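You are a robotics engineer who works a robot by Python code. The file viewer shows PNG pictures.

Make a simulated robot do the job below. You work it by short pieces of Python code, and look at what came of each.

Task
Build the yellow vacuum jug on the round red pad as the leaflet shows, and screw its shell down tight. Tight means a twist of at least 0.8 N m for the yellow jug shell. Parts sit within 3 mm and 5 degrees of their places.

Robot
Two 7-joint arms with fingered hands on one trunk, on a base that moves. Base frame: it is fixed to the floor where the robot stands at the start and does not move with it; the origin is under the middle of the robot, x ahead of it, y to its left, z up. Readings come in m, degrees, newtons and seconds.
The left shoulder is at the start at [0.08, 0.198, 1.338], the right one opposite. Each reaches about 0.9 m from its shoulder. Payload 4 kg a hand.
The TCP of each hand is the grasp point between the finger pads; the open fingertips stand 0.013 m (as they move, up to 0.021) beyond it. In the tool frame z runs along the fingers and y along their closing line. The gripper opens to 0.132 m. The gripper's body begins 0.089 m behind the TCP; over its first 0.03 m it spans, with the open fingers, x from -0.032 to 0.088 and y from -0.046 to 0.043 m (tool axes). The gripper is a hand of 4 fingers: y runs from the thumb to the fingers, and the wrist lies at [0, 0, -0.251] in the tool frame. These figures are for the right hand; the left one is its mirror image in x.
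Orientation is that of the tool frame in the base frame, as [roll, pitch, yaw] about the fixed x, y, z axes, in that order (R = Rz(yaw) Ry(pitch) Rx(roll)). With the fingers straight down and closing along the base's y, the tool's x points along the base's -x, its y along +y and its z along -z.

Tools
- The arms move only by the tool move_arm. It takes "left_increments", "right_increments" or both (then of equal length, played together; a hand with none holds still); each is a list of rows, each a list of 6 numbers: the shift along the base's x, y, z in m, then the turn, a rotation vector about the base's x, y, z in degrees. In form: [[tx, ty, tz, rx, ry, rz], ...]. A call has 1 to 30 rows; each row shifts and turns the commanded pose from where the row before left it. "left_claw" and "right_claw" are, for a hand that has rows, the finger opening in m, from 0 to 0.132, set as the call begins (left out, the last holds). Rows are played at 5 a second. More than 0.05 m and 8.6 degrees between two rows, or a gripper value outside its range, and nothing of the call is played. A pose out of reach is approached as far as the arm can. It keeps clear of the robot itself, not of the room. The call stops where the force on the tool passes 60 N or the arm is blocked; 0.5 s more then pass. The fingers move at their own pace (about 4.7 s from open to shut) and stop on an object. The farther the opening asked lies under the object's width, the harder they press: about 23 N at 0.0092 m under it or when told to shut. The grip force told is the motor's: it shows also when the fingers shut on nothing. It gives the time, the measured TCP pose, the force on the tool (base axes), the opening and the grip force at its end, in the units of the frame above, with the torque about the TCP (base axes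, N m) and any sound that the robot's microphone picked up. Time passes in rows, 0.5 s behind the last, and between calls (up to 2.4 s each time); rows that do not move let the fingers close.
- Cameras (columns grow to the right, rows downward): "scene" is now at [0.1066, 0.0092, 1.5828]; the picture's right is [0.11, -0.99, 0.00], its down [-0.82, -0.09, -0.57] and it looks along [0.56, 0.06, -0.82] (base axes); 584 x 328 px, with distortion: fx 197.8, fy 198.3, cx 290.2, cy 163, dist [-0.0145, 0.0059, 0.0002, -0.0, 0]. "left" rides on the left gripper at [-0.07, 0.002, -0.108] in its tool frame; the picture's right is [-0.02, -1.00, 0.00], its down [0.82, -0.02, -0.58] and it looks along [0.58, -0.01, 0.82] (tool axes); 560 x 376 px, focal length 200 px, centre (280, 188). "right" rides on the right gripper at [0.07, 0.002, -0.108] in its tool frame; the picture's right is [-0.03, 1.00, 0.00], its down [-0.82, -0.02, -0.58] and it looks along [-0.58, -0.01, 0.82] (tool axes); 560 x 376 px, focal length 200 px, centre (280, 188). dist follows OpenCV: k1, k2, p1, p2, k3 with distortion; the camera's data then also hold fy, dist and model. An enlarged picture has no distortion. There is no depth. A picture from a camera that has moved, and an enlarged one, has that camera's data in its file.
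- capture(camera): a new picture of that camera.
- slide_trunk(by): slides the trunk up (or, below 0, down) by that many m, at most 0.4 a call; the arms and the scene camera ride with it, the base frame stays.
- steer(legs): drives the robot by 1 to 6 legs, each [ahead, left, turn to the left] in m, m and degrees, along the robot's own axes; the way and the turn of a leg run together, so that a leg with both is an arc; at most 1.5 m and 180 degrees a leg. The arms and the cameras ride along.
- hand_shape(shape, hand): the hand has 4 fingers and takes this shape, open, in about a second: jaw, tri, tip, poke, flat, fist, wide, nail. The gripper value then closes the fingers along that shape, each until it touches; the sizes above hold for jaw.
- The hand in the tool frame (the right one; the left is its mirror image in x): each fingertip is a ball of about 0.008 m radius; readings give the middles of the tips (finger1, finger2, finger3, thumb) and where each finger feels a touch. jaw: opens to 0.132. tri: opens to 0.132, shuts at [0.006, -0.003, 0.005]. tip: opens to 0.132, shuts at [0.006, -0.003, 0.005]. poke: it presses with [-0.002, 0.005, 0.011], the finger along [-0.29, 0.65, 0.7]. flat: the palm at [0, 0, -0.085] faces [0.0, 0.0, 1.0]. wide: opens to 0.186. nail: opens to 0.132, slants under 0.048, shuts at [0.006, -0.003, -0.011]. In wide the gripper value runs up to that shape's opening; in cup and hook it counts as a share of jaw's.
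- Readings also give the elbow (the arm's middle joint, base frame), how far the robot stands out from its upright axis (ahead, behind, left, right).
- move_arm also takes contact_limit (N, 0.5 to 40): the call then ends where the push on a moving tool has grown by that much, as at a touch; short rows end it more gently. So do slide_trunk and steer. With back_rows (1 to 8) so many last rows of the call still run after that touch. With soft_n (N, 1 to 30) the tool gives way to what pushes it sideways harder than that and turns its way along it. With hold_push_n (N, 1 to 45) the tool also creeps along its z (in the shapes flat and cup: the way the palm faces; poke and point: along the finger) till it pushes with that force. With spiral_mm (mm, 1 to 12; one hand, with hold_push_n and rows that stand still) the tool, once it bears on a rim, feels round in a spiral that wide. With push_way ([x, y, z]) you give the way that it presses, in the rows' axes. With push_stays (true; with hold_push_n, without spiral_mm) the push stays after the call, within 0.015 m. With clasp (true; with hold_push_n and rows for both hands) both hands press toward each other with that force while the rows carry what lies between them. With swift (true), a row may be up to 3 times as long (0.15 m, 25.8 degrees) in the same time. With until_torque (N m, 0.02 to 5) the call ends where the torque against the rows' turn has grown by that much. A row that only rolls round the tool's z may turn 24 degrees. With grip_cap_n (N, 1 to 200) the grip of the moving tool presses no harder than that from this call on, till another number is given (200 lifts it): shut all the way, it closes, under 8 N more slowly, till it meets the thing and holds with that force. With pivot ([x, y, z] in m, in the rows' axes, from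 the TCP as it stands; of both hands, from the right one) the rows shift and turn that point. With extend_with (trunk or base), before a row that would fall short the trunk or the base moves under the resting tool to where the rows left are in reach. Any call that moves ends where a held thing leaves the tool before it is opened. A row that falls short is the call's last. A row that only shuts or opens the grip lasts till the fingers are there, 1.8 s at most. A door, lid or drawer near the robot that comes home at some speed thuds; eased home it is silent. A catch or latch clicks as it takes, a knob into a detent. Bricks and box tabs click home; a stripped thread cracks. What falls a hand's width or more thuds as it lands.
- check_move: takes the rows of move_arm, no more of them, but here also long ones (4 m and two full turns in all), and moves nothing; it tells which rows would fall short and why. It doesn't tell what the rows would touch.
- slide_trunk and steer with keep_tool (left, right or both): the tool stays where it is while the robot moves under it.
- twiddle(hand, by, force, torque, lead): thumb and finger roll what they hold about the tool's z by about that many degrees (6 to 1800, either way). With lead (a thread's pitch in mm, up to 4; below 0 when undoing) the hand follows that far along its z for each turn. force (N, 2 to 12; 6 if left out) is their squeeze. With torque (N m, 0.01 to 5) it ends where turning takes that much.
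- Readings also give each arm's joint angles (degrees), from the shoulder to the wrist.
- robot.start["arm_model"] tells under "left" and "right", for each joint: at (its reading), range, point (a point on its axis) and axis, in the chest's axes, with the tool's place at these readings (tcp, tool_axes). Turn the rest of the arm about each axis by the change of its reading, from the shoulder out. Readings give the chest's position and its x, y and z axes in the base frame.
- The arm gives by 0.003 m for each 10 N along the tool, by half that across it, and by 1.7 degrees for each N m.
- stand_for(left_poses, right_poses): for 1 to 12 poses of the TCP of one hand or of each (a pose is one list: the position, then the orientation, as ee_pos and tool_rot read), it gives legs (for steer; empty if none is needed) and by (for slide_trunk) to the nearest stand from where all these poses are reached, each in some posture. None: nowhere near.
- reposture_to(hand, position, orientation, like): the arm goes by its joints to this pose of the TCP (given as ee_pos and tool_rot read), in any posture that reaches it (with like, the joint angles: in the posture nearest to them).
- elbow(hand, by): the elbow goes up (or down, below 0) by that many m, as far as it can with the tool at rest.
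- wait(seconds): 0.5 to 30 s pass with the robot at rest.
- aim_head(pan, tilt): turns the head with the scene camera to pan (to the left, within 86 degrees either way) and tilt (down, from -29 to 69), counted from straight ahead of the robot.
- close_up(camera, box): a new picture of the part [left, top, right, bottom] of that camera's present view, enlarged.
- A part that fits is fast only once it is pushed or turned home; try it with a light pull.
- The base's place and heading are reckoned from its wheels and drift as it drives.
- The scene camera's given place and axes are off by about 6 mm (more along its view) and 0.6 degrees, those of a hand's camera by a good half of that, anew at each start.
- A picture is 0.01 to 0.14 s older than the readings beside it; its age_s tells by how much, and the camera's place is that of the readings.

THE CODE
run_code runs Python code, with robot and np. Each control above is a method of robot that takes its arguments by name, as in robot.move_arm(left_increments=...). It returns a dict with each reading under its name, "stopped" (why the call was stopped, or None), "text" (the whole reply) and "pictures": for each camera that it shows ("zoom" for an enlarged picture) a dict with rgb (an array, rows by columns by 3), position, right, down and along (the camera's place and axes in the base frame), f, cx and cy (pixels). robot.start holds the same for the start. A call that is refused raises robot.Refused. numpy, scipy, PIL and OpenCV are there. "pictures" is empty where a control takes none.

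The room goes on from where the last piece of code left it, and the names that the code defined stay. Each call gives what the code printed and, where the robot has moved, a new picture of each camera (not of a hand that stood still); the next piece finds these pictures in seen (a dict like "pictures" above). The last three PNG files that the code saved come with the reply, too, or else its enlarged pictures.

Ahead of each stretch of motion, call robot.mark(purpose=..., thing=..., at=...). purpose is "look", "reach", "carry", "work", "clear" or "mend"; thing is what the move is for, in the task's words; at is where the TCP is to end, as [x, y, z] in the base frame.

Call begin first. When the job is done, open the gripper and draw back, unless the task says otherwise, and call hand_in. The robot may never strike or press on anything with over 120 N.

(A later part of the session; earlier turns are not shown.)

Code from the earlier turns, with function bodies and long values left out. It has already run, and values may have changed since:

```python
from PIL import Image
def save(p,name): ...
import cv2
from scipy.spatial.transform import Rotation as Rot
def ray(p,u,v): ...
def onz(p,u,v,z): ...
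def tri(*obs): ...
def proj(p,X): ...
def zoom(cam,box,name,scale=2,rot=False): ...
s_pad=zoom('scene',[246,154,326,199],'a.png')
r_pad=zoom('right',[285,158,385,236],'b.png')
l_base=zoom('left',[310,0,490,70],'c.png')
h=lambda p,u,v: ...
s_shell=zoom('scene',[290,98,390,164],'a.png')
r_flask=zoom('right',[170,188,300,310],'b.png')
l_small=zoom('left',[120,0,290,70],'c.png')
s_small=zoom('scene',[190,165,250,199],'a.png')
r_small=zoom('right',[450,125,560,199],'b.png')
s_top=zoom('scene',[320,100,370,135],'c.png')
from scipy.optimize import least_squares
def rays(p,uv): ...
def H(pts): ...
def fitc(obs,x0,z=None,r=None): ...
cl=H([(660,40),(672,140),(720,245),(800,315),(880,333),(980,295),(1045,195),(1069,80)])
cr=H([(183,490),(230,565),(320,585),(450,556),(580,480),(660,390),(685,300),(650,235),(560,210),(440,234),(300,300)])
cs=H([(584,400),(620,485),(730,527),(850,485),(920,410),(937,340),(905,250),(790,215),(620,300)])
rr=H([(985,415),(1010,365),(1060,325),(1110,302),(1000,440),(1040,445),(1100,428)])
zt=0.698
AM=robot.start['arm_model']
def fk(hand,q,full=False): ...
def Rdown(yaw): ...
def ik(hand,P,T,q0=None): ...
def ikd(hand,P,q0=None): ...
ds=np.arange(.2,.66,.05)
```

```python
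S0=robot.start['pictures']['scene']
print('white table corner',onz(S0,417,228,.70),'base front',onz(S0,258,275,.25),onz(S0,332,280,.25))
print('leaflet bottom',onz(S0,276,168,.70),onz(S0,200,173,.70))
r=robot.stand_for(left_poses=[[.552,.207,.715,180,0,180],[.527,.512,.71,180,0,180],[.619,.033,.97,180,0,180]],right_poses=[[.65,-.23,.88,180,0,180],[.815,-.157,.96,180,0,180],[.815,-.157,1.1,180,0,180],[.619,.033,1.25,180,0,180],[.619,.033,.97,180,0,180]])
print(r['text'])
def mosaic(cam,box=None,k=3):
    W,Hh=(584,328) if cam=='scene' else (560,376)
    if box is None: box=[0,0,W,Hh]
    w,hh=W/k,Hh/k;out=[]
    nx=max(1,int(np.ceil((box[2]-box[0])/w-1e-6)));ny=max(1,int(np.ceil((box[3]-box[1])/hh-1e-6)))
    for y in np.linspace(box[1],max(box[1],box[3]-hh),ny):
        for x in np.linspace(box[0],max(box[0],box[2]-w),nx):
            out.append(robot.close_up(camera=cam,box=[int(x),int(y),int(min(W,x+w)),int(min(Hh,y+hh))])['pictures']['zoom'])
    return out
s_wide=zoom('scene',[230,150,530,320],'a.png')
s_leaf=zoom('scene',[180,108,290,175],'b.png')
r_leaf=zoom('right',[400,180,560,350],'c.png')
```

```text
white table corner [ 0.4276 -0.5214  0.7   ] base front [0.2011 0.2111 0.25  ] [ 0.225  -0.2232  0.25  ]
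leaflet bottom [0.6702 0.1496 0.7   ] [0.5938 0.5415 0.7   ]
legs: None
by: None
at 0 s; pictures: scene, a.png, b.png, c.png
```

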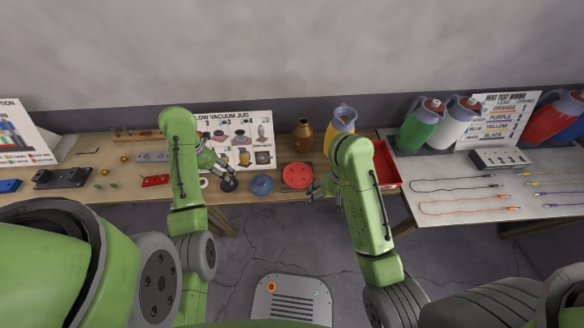

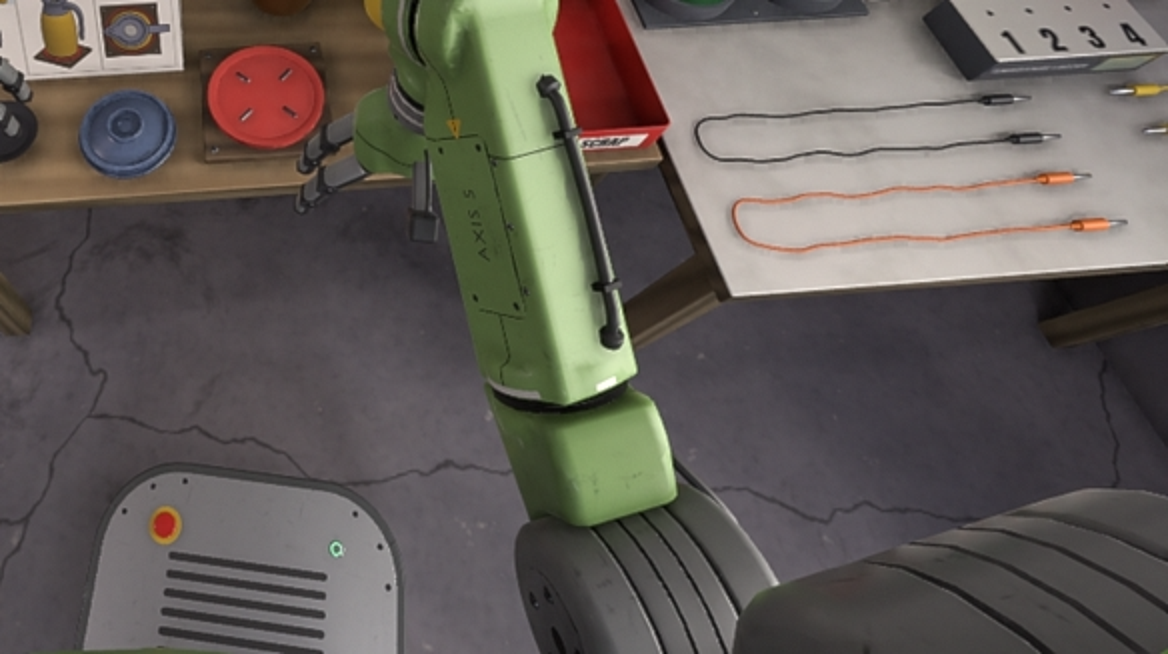

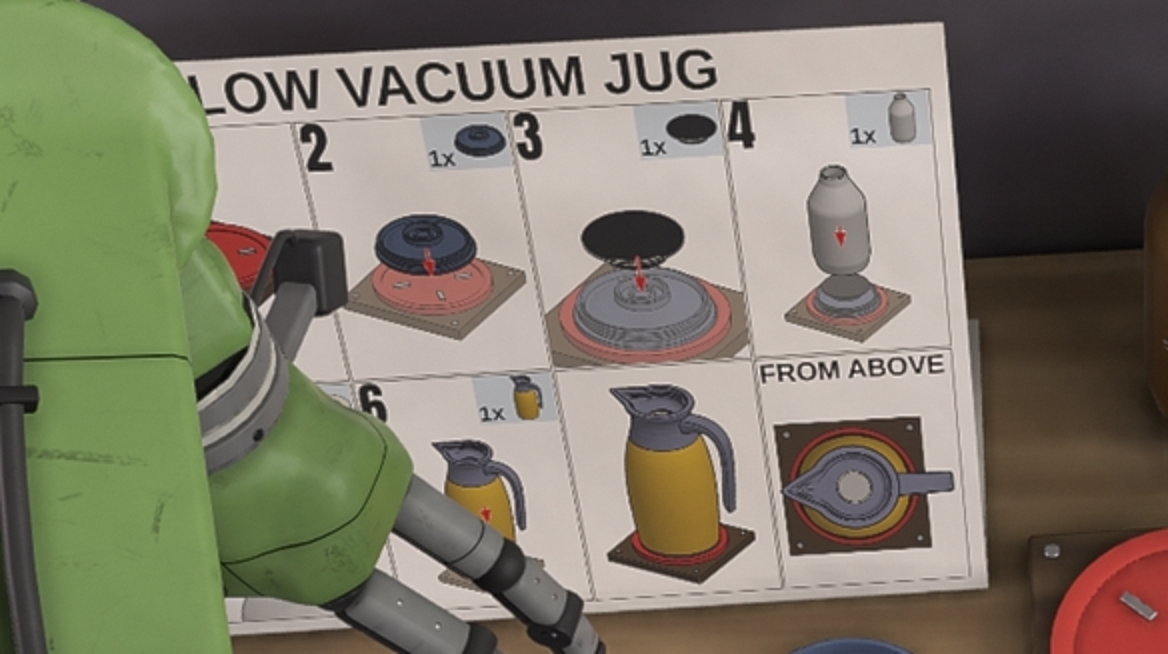

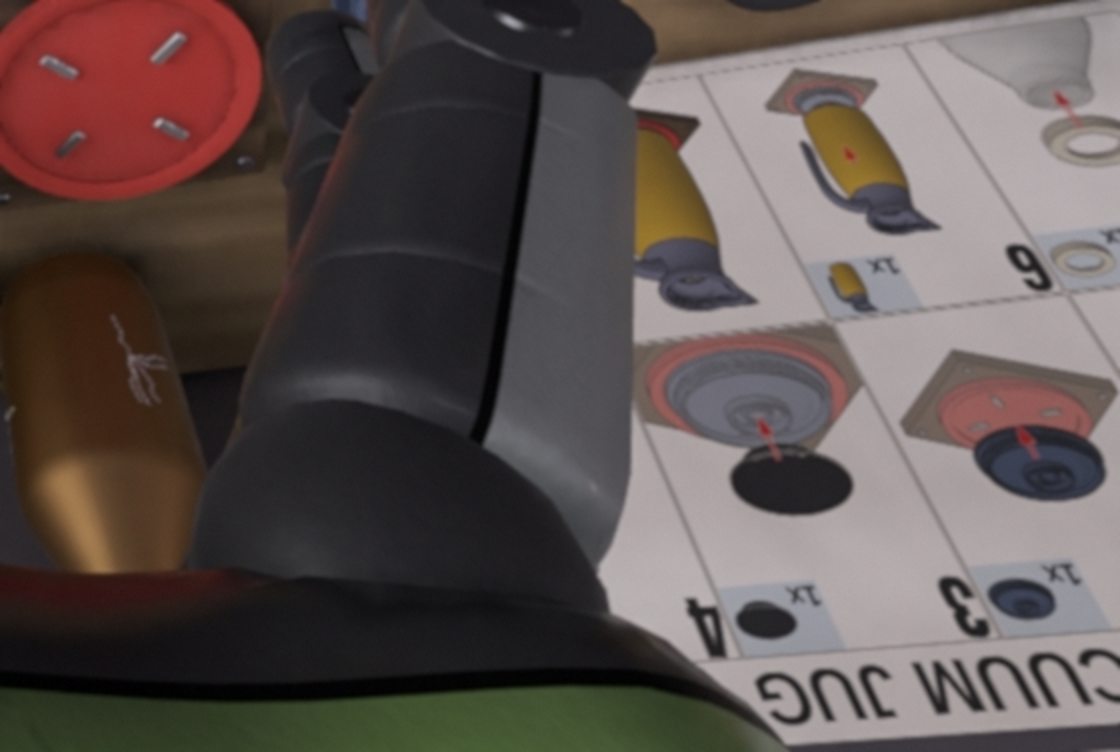

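```python
print('leaflet pts',tri(h(s_leaf,509,111),h(r_leaf,990,635)),tri(h(s_leaf,552,369),h(r_leaf,836,322)),tri(h(s_leaf,592,599),h(r_leaf,702,75)))
robot.mark(purpose='reach',thing='blue jug base',at=[0.597,0.184,0.988])
r=robot.steer(legs=[[0.175,-0.14,0]]);print(r['text']);last=r
```

```text
leaflet pts (array([0.7626, 0.3862, 0.9313]), [0.004724103839561708, 0.004724103839561826]) (array([0.6909, 0.3716, 0.8225]), [0.006005416724698575, 0.0060054167246984015]) (array([0.6249, 0.3582, 0.7095]), [0.006581174582278322, 0.0065811745822784195])
clock: 2.4
left_ee_pos: [0.5949, 0.1847, 0.9883]
left_tool_rot: [179.9, -0.1, -180.0]
left_force: [0.2, -0.6, -0.3]
left_wrist_torque: [0.0, -0.01, 0.0]
left_gripper_width: 0.1321
left_finger_force: 0.0
left_shape: jaw
left_fingertips: [[-0.0181, 0.074, 0.0048], [0.0181, 0.0739, 0.0046], [0.0182, -0.0743, 0.0051], [-0.0189, -0.0738, 0.0041]]
left_joint angles: [20.2, -35.0, 95.3, 53.9, 63.0, -151.4, 132.7]
left_elbow: [0.3161, 0.0821, 1.1475]
right_ee_pos: [0.5541, -0.228, 0.9875]
right_tool_rot: [179.9, -0.1, -180.0]
right_force: [-1.4, 0.2, 1.0]
right_wrist_torque: [0.0, -0.03, 0.02]
right_gripper_width: 0.1318
right_finger_force: 0.1
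right_shape: jaw
right_fingertips: [[0.0181, 0.0738, 0.0059], [-0.0174, 0.0738, 0.0047], [-0.0183, -0.0737, 0.0049], [0.0189, -0.0738, 0.0053]]
right_joint angles: [-20.1, -44.4, 91.1, 71.4, 105.7, 163.9, 35.8]
right_elbow: [0.284, -0.3272, 1.1301]
trunk travel left (down, up): [-0.747, 0.093]
robot x, y, heading: [0.1767, -0.1396, -0.1]
stands out: [0.515, 0.275, 0.406, 0.309]
chest position: [0.1775, -0.138, 1.3375]
chest axes: [[1.0, 0.0006, -0.002], [-0.0006, 1.0, 0.0001], [0.002, -0.0001, 1.0]]
head pan, tilt: [6.5, 55.4]
at 2 s; pictures: scene, right, left
```

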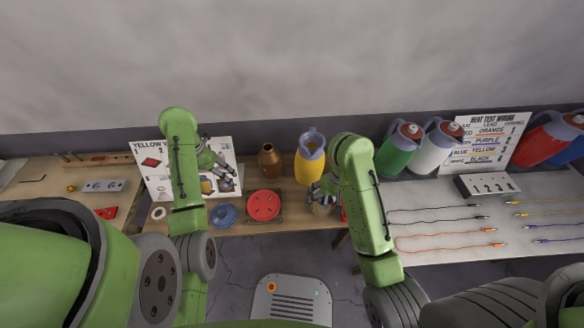

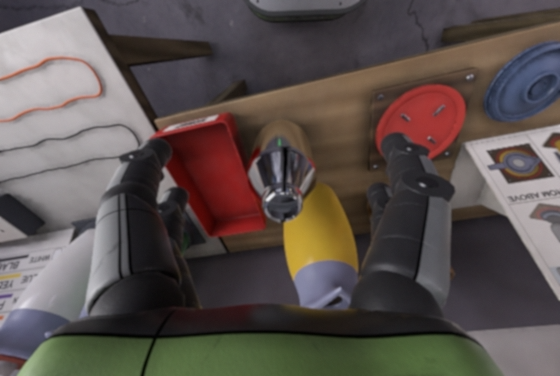

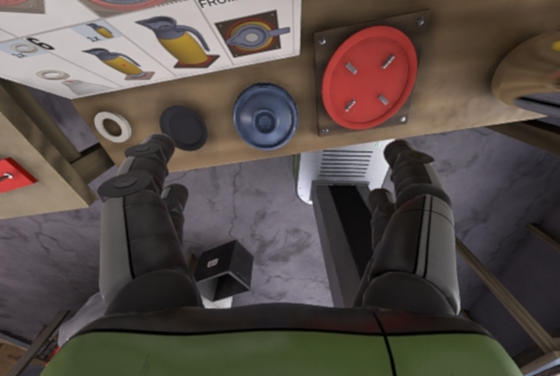

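```python
st1=last
s1_leaf=zoom('scene',[115,138,215,205],'a.png')
s1_pad=zoom('scene',[205,184,291,233],'b.png')
l1_pad=zoom('left',[225,8,440,153],'c.png')
```

```text
at 2 s; pictures: a.png, b.png, c.png
```

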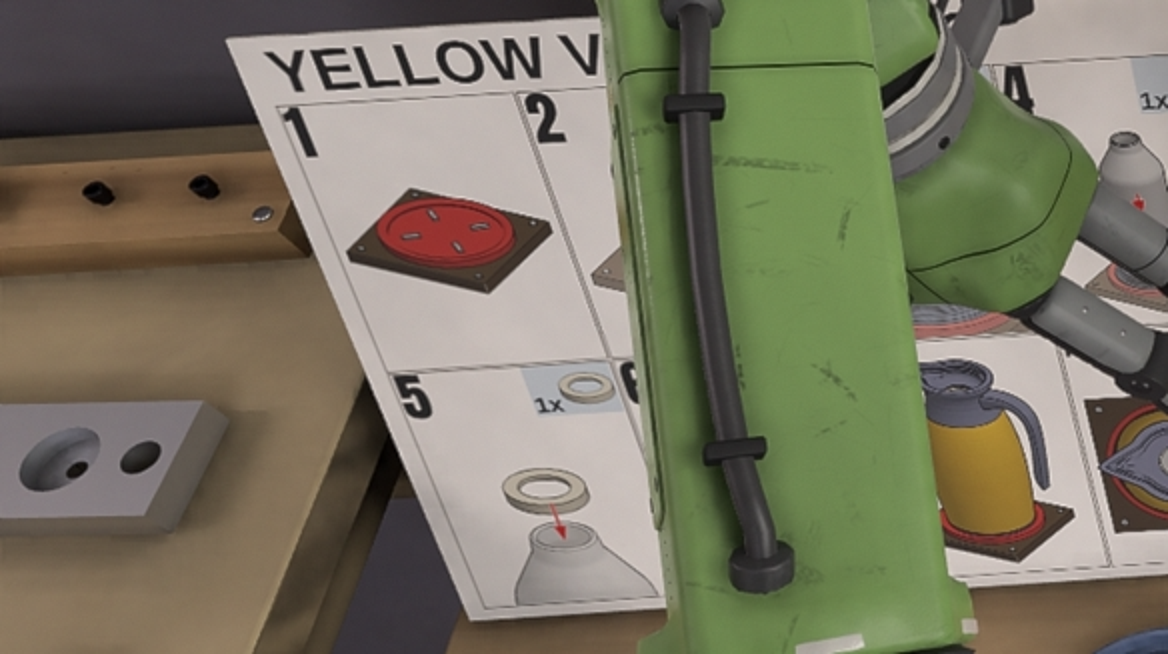

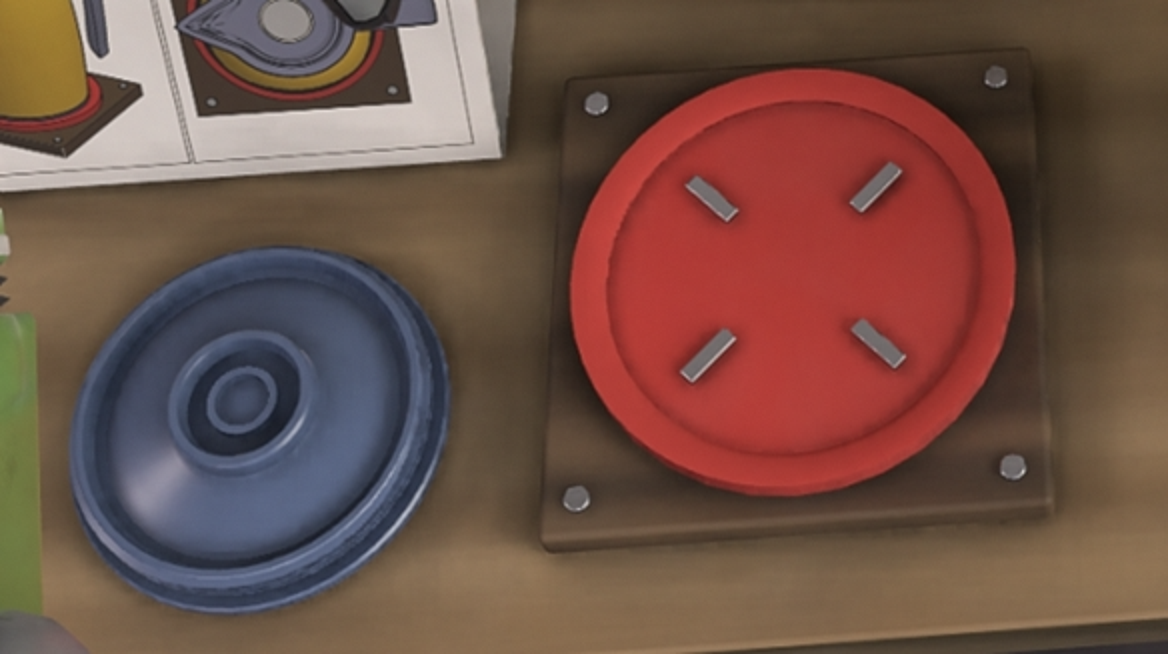

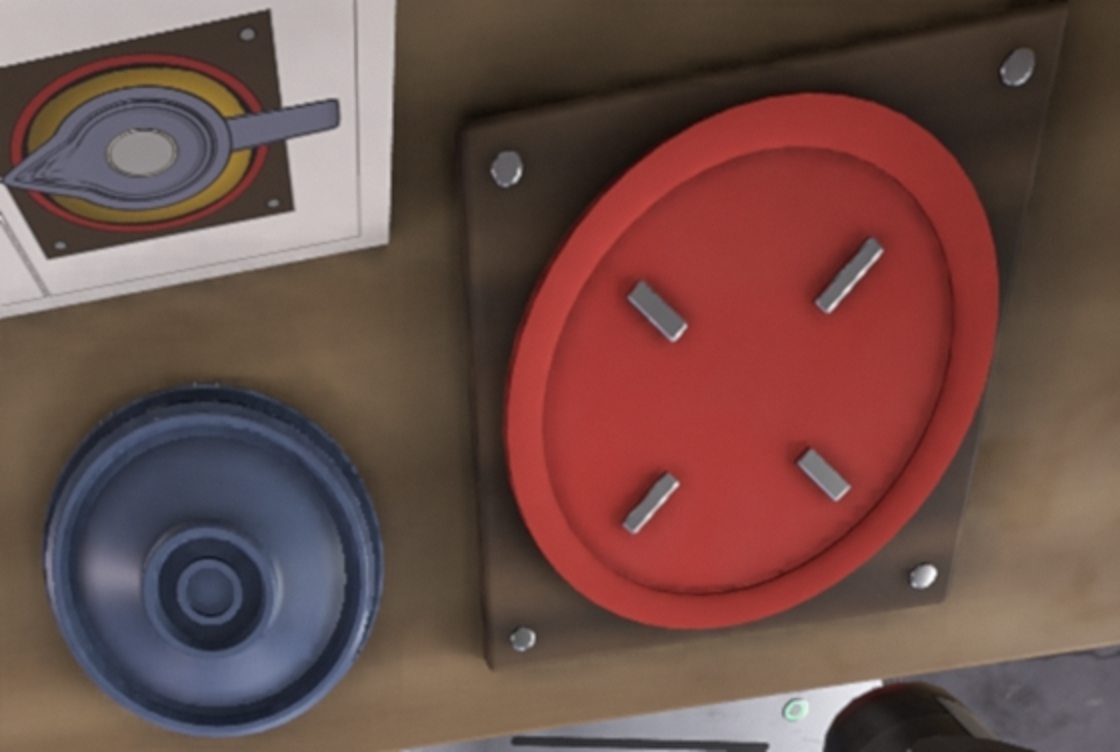

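```python
r1_pad=zoom('right',[360,38,560,172],'a.png')
r1_flask=zoom('right',[200,112,370,226],'b.png')
l1_flask=zoom('left',[440,28,560,120],'c.png')
```

```text
at 2 s; pictures: a.png, b.png, c.png
```

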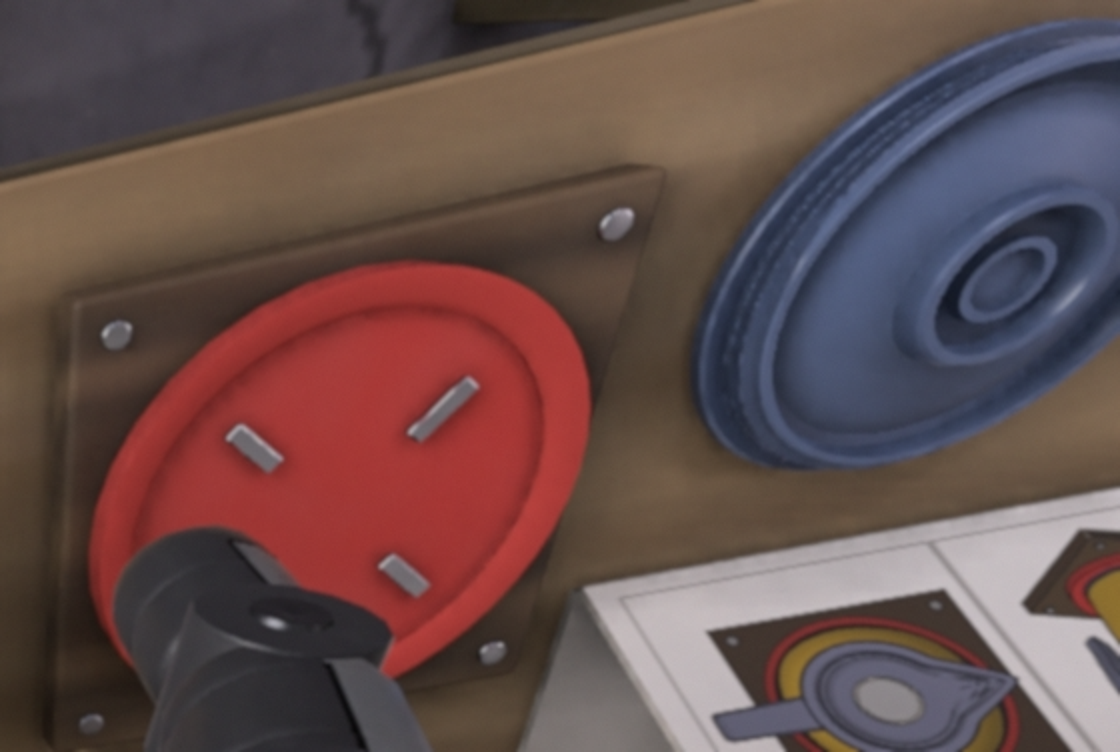

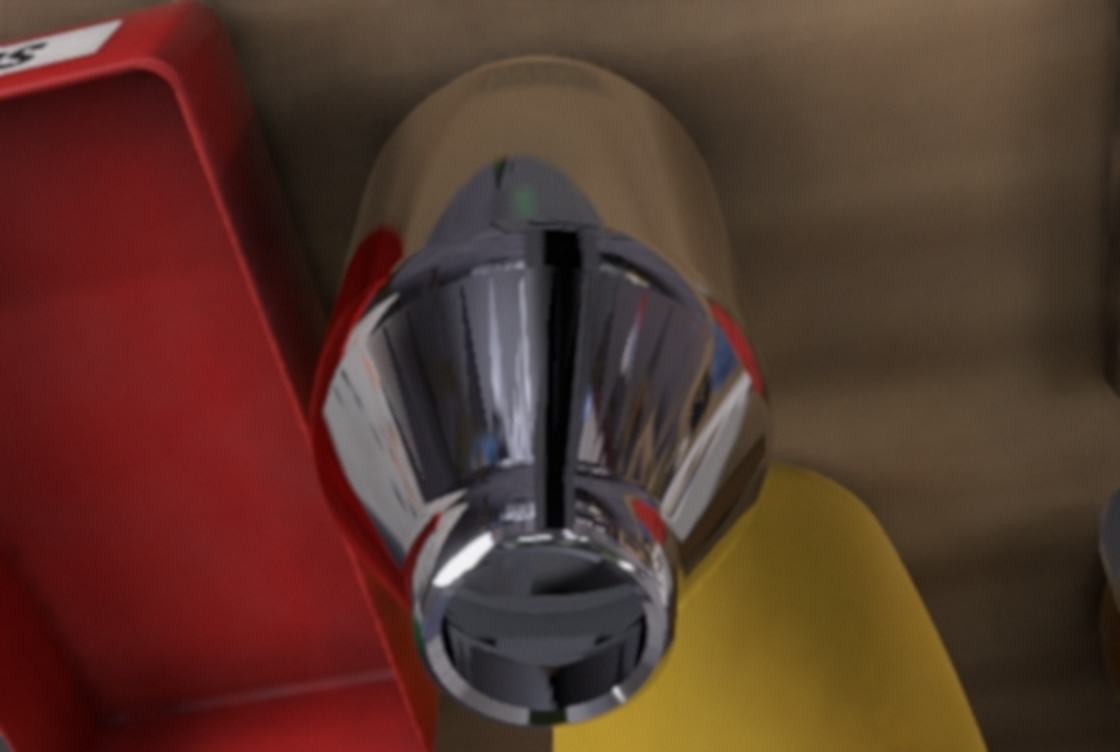

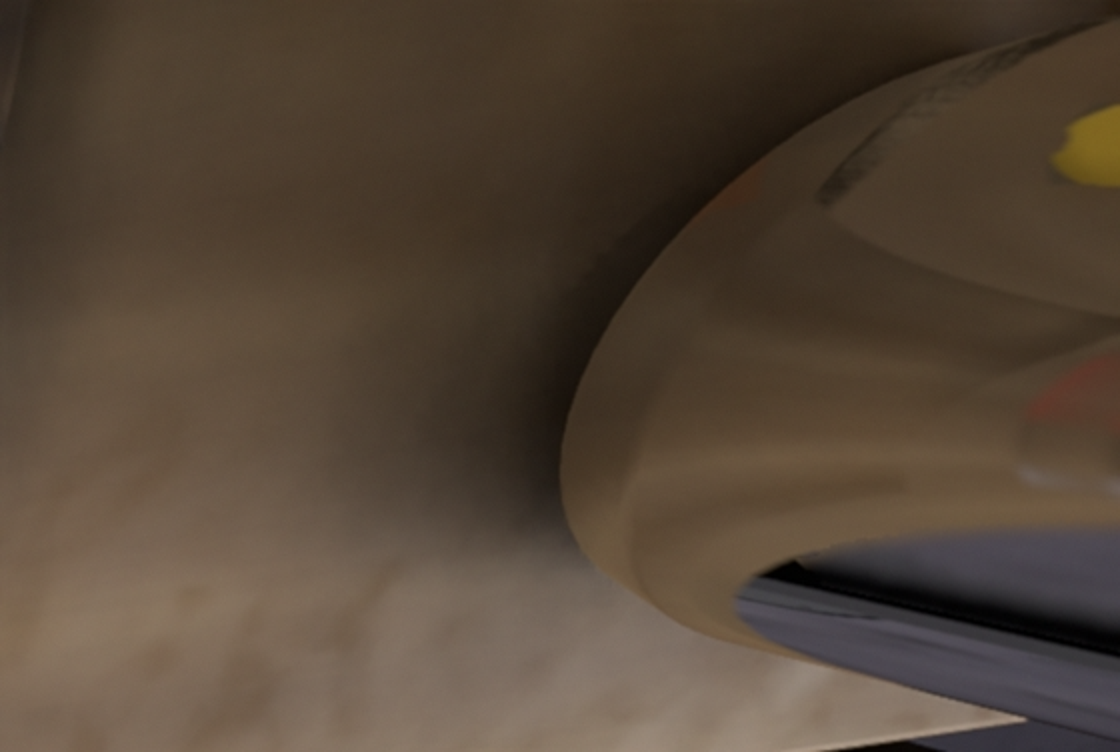

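```python
V={};PR={};OBS=[]
def var(n,v,s=None):
    if n not in V: V[n]=np.atleast_1d(np.array(v,float)).copy()
    if s is not None: PR[n]=(np.atleast_1d(np.array(v,float)).copy(),np.ones(len(V[n]))*np.array(s,float))
d2r=np.pi/180
var('cam_scene',np.zeros(6),[.004,.004,.007,.45*d2r,.45*d2r,.45*d2r])
for c in('left','right'): var('cam_'+c,np.zeros(6),[.002,.002,.0035,.25*d2r,.25*d2r,.25*d2r])
for c in('left','right','scene'): var('f_'+c,0,.003)
var('stand0',np.zeros(3),[.005,.005,.5*d2r])
def campose(p,cam,shot,W=None):
    W=W or V
    R=np.array([p['right'],p['down'],p['along']],float).T;o=np.array(p['position'],float)
    e=W['cam_'+cam]+W.get('shot_%s_%s'%(cam,shot),0)
    o=o+R@e[:3];R=R@cv2.Rodrigues(e[3:])[0]
    if shot==0:
        s=W['stand0'];Z=cv2.Rodrigues(np.array([0,0,s[2]]))[0];o=Z@o+[s[0],s[1],0];R=Z@R
    return o,R
def cor(p,cam,shot=None):
    o,R=campose(p,cam,shot);q=dict(p);q.update(position=o,right=R[:,0],down=R[:,1],along=R[:,2],f=p['f']*(1+V['f_'+cam][0]));return q
def norm(p,uv):
    uv=H(np.atleast_2d(uv));return np.c_[(uv[:,0]-p['cx'])/p['f'],(uv[:,1]-p['cy'])/p['f']]
def shotvar(cam,shot): var('shot_%s_%s'%(cam,shot),np.zeros(6),[.0004]*3+[.07*d2r]*3)
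def addp(p,cam,shot,**pts):
    shotvar(cam,shot)
    for n,uv in pts.items():
        if n not in V: var(n,onz(p,*H(uv),.72),1.0)
        OBS.append(('p',p,cam,shot,n,norm(p,uv)))
def addc(p,cam,shot,c,z,r,uv):
    shotvar(cam,shot);OBS.append(('c',p,cam,shot,(c,z,r),norm(p,uv)))
def val(W,n):
    return sum((-W[k[1:]] if k[0]=='-' else W[k]) for k in n.split('+'))
def resid(W,split=False):
    out=[];cache={}
    for k,p,cam,shot,n,xy in OBS:
        if (cam,shot) not in cache: cache[cam,shot]=campose(p,cam,shot,W)
        o,R=cache[cam,shot];xy=xy/(1+W['f_'+cam][0]);sig=max(.9/p['f'],.0005)
        if k=='p':
            X=R.T@(W[n]-o);out.append((X[:2]/X[2]-xy[0])/sig)
        else:
            c,z,r=val(W,n[0]),val(W,n[1])[0],val(W,n[2])[0]
            d=np.c_[xy,np.ones(len(xy))]@R.T;t=(z-o[2])/d[:,2];X=o+d*t[:,None]
            v=X[:,:2]-c;L=np.linalg.norm(v,axis=1);v=v/L[:,None]
            g=[np.sum(v*(R[:2,j]-d[:,:2]*(R[2,j]/d[:,2])[:,None]),1)*t for j in(0,1)]
            out.append((L-r)/np.hypot(*g)/sig*min(1,np.sqrt(8/len(xy))))
    if split: return out
    for n,(m,s) in PR.items(): out.append((W[n]-m)/s)
    return np.concatenate(out)
SD={}
def solve(show=()):
    names=list(V);ix=np.cumsum([0]+[len(V[n]) for n in names])
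    un=lambda x:{n:x[ix[i]:ix[i+1]] for i,n in enumerate(names)}
    s=least_squares(lambda x:resid(un(x)),np.concatenate([V[n] for n in names]),loss='soft_l1',f_scale=2,x_scale=.001,max_nfev=25)
    V.update({n:v.copy() for n,v in un(s.x).items()});SD.update(un(np.sqrt(np.diag(np.linalg.pinv(s.jac.T@s.jac)))))
    print('rms',np.sqrt(np.mean(s.fun**2)))
    for ob,e in zip(OBS,resid(V,True)):
        if np.sqrt(np.mean(e**2))>2: print('  big',ob[2:5],e.round(1)[:12])
    for n in show: print(n,V[n],'+-',SD[n])
def overlay(p,cam,shot,circs,name,scale=2):
    q=cor(p,cam,shot);im=cv2.resize(np.asarray(p['rgb']).astype(np.uint8),None,fx=scale,fy=scale,interpolation=cv2.INTER_CUBIC)
    a=np.linspace(0,2*np.pi,72,endpoint=False)
    for c in circs:
        if isinstance(c[0],str): c=(*val(V,c[0]),val(V,c[1])[0],val(V,c[2])[0])
        for u,v in (proj(q,np.c_[c[0]+c[3]*np.cos(a),c[1]+c[3]*np.sin(a),a*0+c[2]])+.5)*scale-.5:
            if abs(u)<5000 and abs(v)<5000: cv2.circle(im,(int(round(u)),int(round(v))),1,(0,255,0),-1)
    Image.fromarray(im).save(name)
addp(s_pad,'scene',0,NL=(557,508),FL=(536,150),FR=(932,126),kFL=(665,233),kFR=(828,222),kNL=(678,375),kNR=(846,365),leafc=(441,205))
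addp(r_pad,'right',0,NL=(834,119),FL=(823,569),FR=(293,648),NR=(210,230))
addp(l_base,'left',0,NL=(812,95))
addp(s1_pad,'scene',1,NL=(575,498),FL=(596,103),FR=(995,76),NR=(1012,466),kFL=(711,198),kFR=(876,186),kNL=(708,355),kNR=(878,342),leafc=(501,156),lfa=(212,102),lfb=(392,90))
addp(l1_pad,'left',1,NL=(523,638),FL=(507,168),FR=(1018,66),NR=(924,576),kFL=(658,311),kFR=(850,275),kNL=(651,503),kNR=(824,474),leafc=(388,244),lfa=(60,245),lfb=(273,203),lfc=(248,34))
addp(r1_pad,'right',1,NL=(617,224),FL=(492,653),FR=(91,723),NR=(117,335),kNL=(445,409),kNR=(256,449),kFL=(405,577),leafc=(585,587),lfa=(936,605),lfb=(732,641))
var('pad',[.619,.033],1);var('base0',[.552,.207],1)
for n,v in dict(pad_z=.722,pad_r=.076,padi_z=.718,padi_r=.063,bt_z=.722,bt_r=.057,bf_z=.70,bf_r=.063,bs_z=.725,bs_r=.011,bb_z=.725,bb_r=.018).items(): var(n,v,.02)
addc(s1_pad,'scene',1,'pad','pad_z','pad_r',[(571,290),(600,190),(700,97),(815,69),(930,103),(1000,195),(1016,265)])
addc(l1_pad,'left',1,'pad','pad_z','pad_r',[(810,93),(930,135),(990,240),(998,320),(960,455),(860,570),(700,629),(590,595)])
addc(r1_pad,'right',1,'pad','pad_z','pad_r',[(590,420),(565,505),(490,600),(420,660),(575,340)])
addc(r_pad,'right',0,'pad','pad_z','pad_r',[(237,420),(270,530),(380,620),(520,648),(700,603),(820,490),(857,380)])
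addc(s1_pad,'scene',1,'pad','padi_z','padi_r',[(608,285),(640,195),(720,122),(810,101),(900,125),(960,190),(978,265),(945,365),(870,432),(780,453),(680,420),(622,350)])
addc(l1_pad,'left',1,'pad','padi_z','padi_r',[(543,410),(580,285),(680,182),(800,146),(900,183),(953,310),(920,450),(820,557),(700,595),(600,555)])
addc(r1_pad,'right',1,'pad','padi_z','padi_r',[(405,306),(500,335),(543,425),(515,510),(450,595),(300,333),(200,405),(145,495)])
addc(r_pad,'right',0,'pad','padi_z','padi_r',[(288,430),(330,535),(510,608),(680,560),(780,460),(803,380),(750,265),(580,212),(400,265)])
addc(s1_pad,'scene',1,'base0','bs_z','bs_r',[(206,405),(222,375),(248,365),(270,375),(277,395),(262,424),(236,435),(213,425)])
addc(l1_pad,'left',1,'base0','bs_z','bs_r',[(177,592),(186,568),(209,558),(232,568),(241,592),(232,615),(209,625),(186,615)])
addc(r1_pad,'right',1,'base0','bs_z','bs_r',[(958,300),(980,260),(1030,235),(1056,256),(1035,298),(985,323)])
addc(s1_pad,'scene',1,'base0','bb_z','bb_r',[(186,408),(208,363),(252,343),(288,360),(299,392),(277,437),(233,456),(198,440)])
addc(l1_pad,'left',1,'base0','bb_z','bb_r',[(157,592),(172,552),(209,538),(246,553),(262,592),(245,628),(209,643),(172,628)])
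addc(r1_pad,'right',1,'base0','bb_z','bb_r',[(934,315),(975,245),(1060,204),(1108,240),(1070,305),(980,350)])
addc(s1_pad,'scene',1,'base0','bf_z','bf_r',[(451,400),(425,485),(340,580),(222,613),(130,583)])
addc(l1_pad,'left',1,'base0','bf_z','bf_r',[(44,560),(90,440),(205,382),(330,432),(384,560)])
addc(r1_pad,'right',1,'base0','bf_z','bf_r',[(695,380),(725,275),(820,148),(950,55),(1070,20),(720,443)])
addc(l_base,'left',0,'base0','bf_z','bf_r',[(42,30),(60,135),(130,260),(260,321),(400,278)])
addc(s1_pad,'scene',1,'base0','bt_z','bt_r',[(100,345),(180,272),(285,246),(365,272),(423,385),(395,480),(310,562),(215,587),(125,555)])
addc(l1_pad,'left',1,'base0','bt_z','bt_r',[(210,403),(325,455),(368,570),(320,690),(210,735),(100,690),(53,570),(100,450)])
addc(r1_pad,'right',1,'base0','bt_z','bt_r',[(757,370),(790,270),(900,140),(1000,68),(1100,38),(850,467),(1000,420),(1100,345)])
solve(['cam_scene','cam_left','cam_right','f_scene','f_left','f_right','stand0','NL','FL','FR','NR','kFL','kNR','leafc','pad','pad_z','pad_r','padi_z','padi_r','base0','bt_z','bt_r','bf_z','bf_r','bs_z','bs_r','bb_z','bb_r'])
C=[('pad','pad_z','pad_r'),('pad','padi_z','padi_r')]+[('base0',k+'_z',k+'_r') for k in('bt','bf','bs','bb')]
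overlay(r1_pad,'right',1,C,'a.png');overlay(l1_pad,'left',1,C,'b.png')
r1_base=zoom('right',[476,50,560,125],'c.png')
```

```text
rms 0.9598779306975643
  big ('right', 0, ('pad', 'pad_z', 'pad_r')) [ 3.1 -3.3 -2.5  1.1  3.2  0.   0.2]
  big ('right', 1, ('base0', 'bb_z', 'bb_r')) [0.8 1.9 1.1 6.  5.2 1.5]
cam_scene [-0.0005  0.0001 -0.0015 -0.0089 -0.0019 -0.0006] +- [0.003  0.0031 0.0044 0.0035 0.0034 0.0033]
cam_left [ 0.0008  0.0003 -0.0006  0.0062 -0.0013 -0.0048] +- [0.0019 0.0018 0.0023 0.0043 0.0031 0.0034]
cam_right [ 0.0007  0.0001  0.0006 -0.0026 -0.0053 -0.    ] +- [0.0018 0.0017 0.0023 0.0029 0.0031 0.0029]
f_scene [0.0002] +- [0.0028]
f_left [0.0013] +- [0.0029]
f_right [-0.0006] +- [0.0027]
stand0 [-0.003   0.0027  0.0021] +- [0.0014 0.0018 0.0024]
NL [0.5347 0.0938 0.709 ] +- [0.0021 0.002  0.0032]
FL [0.6771 0.1208 0.7095] +- [0.0023 0.0021 0.0033]
FR [ 0.7044 -0.022   0.7095] +- [0.0023 0.0019 0.0033]
NR [ 0.562  -0.0494  0.7097] +- [0.0021 0.0018 0.0033]
kFL [0.6423 0.0695 0.7176] +- [0.0021 0.0019 0.0032]
kNR [0.5966 0.002  0.7175] +- [0.0021 0.0018 0.0032]
leafc [0.657  0.1537 0.6979] +- [0.0023 0.0022 0.0034]
pad [0.6194 0.0356] +- [0.0021 0.0018]
pad_z [0.7182] +- [0.0032]
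pad_r [0.0766] +- [0.0005]
padi_z [0.7151] +- [0.0032]
padi_r [0.0646] +- [0.0004]
base0 [0.5512 0.2111] +- [0.0022 0.0023]
bt_z [0.71] +- [0.0033]
bt_r [0.059] +- [0.0004]
bf_z [0.6953] +- [0.0033]
bf_r [0.0641] +- [0.0005]
bs_z [0.7189] +- [0.0032]
bs_r [0.012] +- [0.0002]
bb_z [0.7207] +- [0.0032]
bb_r [0.0194] +- [0.0002]
at 2 s; pictures: a.png, b.png, c.png
```

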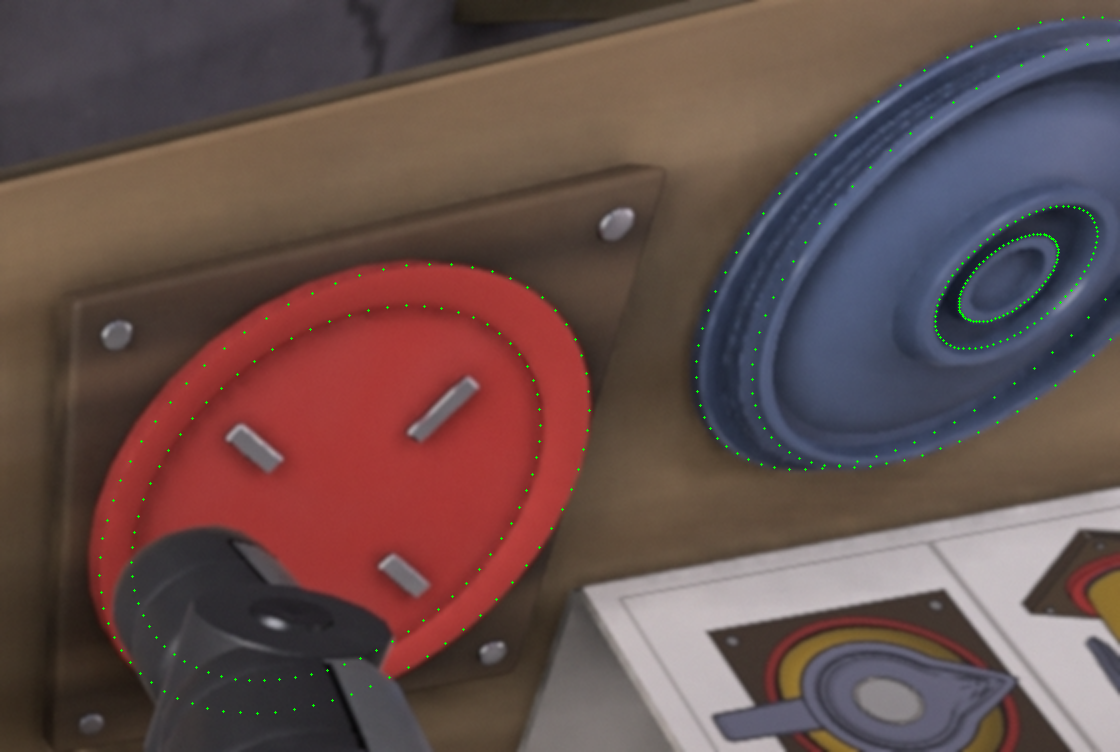

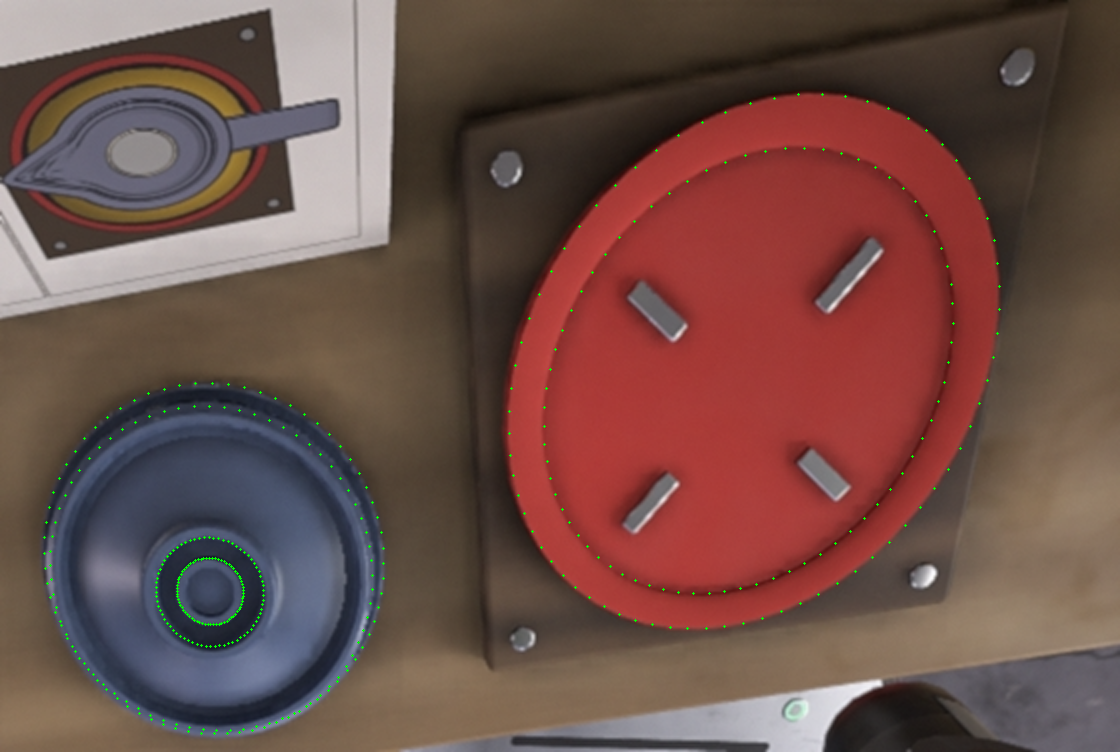

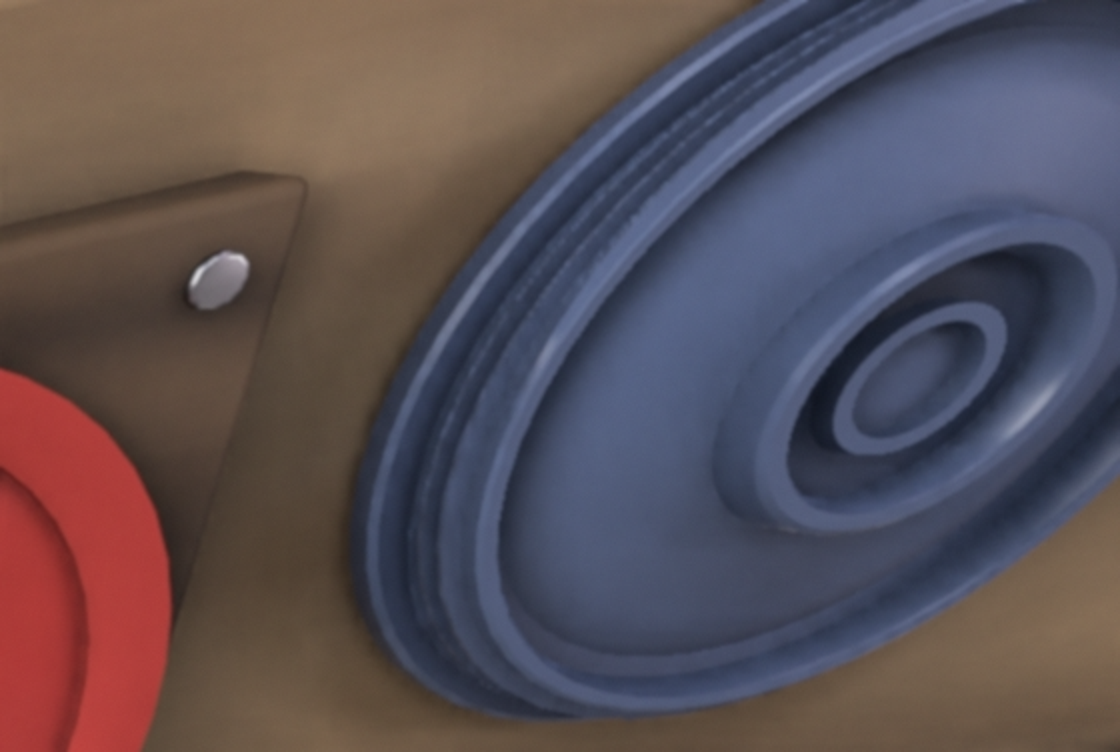

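```python
from scipy.interpolate import PchipInterpolator
def pose(hand,r=None):
    r=r or last
    return np.array(r[hand+'_ee_pos'],float),Rot.from_euler('xyz',r[hand+'_tool_rot'],degrees=True)
def rows(hand,pts,yaw=None,step=.035,n=None,turn=None,rstep=6.5):
    P,Rc=pose(hand);pts=np.vstack([P,np.atleast_2d(pts)])
    L=np.r_[0,np.cumsum(np.linalg.norm(np.diff(pts,axis=0),axis=1)+1e-9)]
    rv=np.zeros(3) if yaw is None else np.degrees((Rot.from_matrix(Rdown(yaw))*Rc.inv()).as_rotvec())
    if turn is not None: rv=np.array([0,0,turn],float)
    if n is None: n=int(max(2,np.ceil(L[-1]/step),np.ceil(np.linalg.norm(rv)/rstep)))
    w=np.ones(n)
    if n>=4: w[0]=w[-1]=.55
    s=np.r_[0,np.cumsum(w)]/w.sum()
    X=PchipInterpolator(L,pts)(s*L[-1])
    return np.c_[np.diff(X,axis=0),np.diff(s)[:,None]*rv].tolist()
def show(r,hands=('left','right')):
    print('t',r['clock'],'stopped:',r['stopped'],'chest',r.get('chest position'))
    for hd in hands:
        print(hd,*[f"{k}={r.get(hd+'_'+k)}" for k in('ee_pos','tool_rot','force','wrist_torque','gripper_width','finger_force','joint angles','fingertips')])
    std=set(robot.start.keys())
    for ln in r['text'].split('\n'):
        if ln.split(':')[0] not in std: print('  >',ln)
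def mv(**k):
    global last
    last=robot.move_arm(**k);show(last,[hd for hd in('left','right') if hd+'_increments' in k]);return last
def go(hand,pts,yaw=None,claw=None,step=.035,n=None,turn=None,hold=0,**k):
    a={hand+'_increments':rows(hand,pts,yaw,step,n,turn)+[[0]*6]*hold}
    if claw is not None: a[hand+'_claw']=claw
    return mv(**a,**k)
def still(hand,n=2,claw=None,**k):
    a={hand+'_increments':[[0]*6]*n}
    if claw is not None: a[hand+'_claw']=claw
    return mv(**a,**k)
l1_small=zoom('left',[85,85,215,165],'x.png')
s1_small=zoom('scene',[140,198,190,228],'y.png')
s1_shell=zoom('scene',[250,122,360,188],'z.png')
r1_shell=zoom('right',[230,178,420,312],'w.png')
robot.mark(purpose='reach',thing='blue jug base',at=[0.551,0.211,0.712])
go('left',[0.5512,0.2111,0.765],yaw=180)
l2=zoom('left',[130,40,430,240],'a.png')
r2=zoom('right',[420,20,560,130],'b.png')
s2=zoom('scene',[195,180,291,234],'c.png')
```

```text
t 4.7 stopped: None chest [0.1771, -0.1388, 1.3372]
left ee_pos=[0.5505, 0.2102, 0.7665] tool_rot=[179.9, 0.0, -180.0] force=[0.1, 0.2, 0.6] wrist_torque=[-0.02, 0.01, 0.02] gripper_width=0.1321 finger_force=0.1 joint angles=[27.0, -28.7, 55.0, 63.3, 35.0, -109.0, 98.0] fingertips=[[-0.0181, 0.074, 0.0048], [0.0181, 0.0739, 0.0046], [0.0182, -0.0743, 0.0051], [-0.0189, -0.0738, 0.0041]]
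  > left joints allow a turn about the tool's z of: [270.0, -80.0]
at 5 s; pictures: scene, left, a.png, b.png, c.png
```

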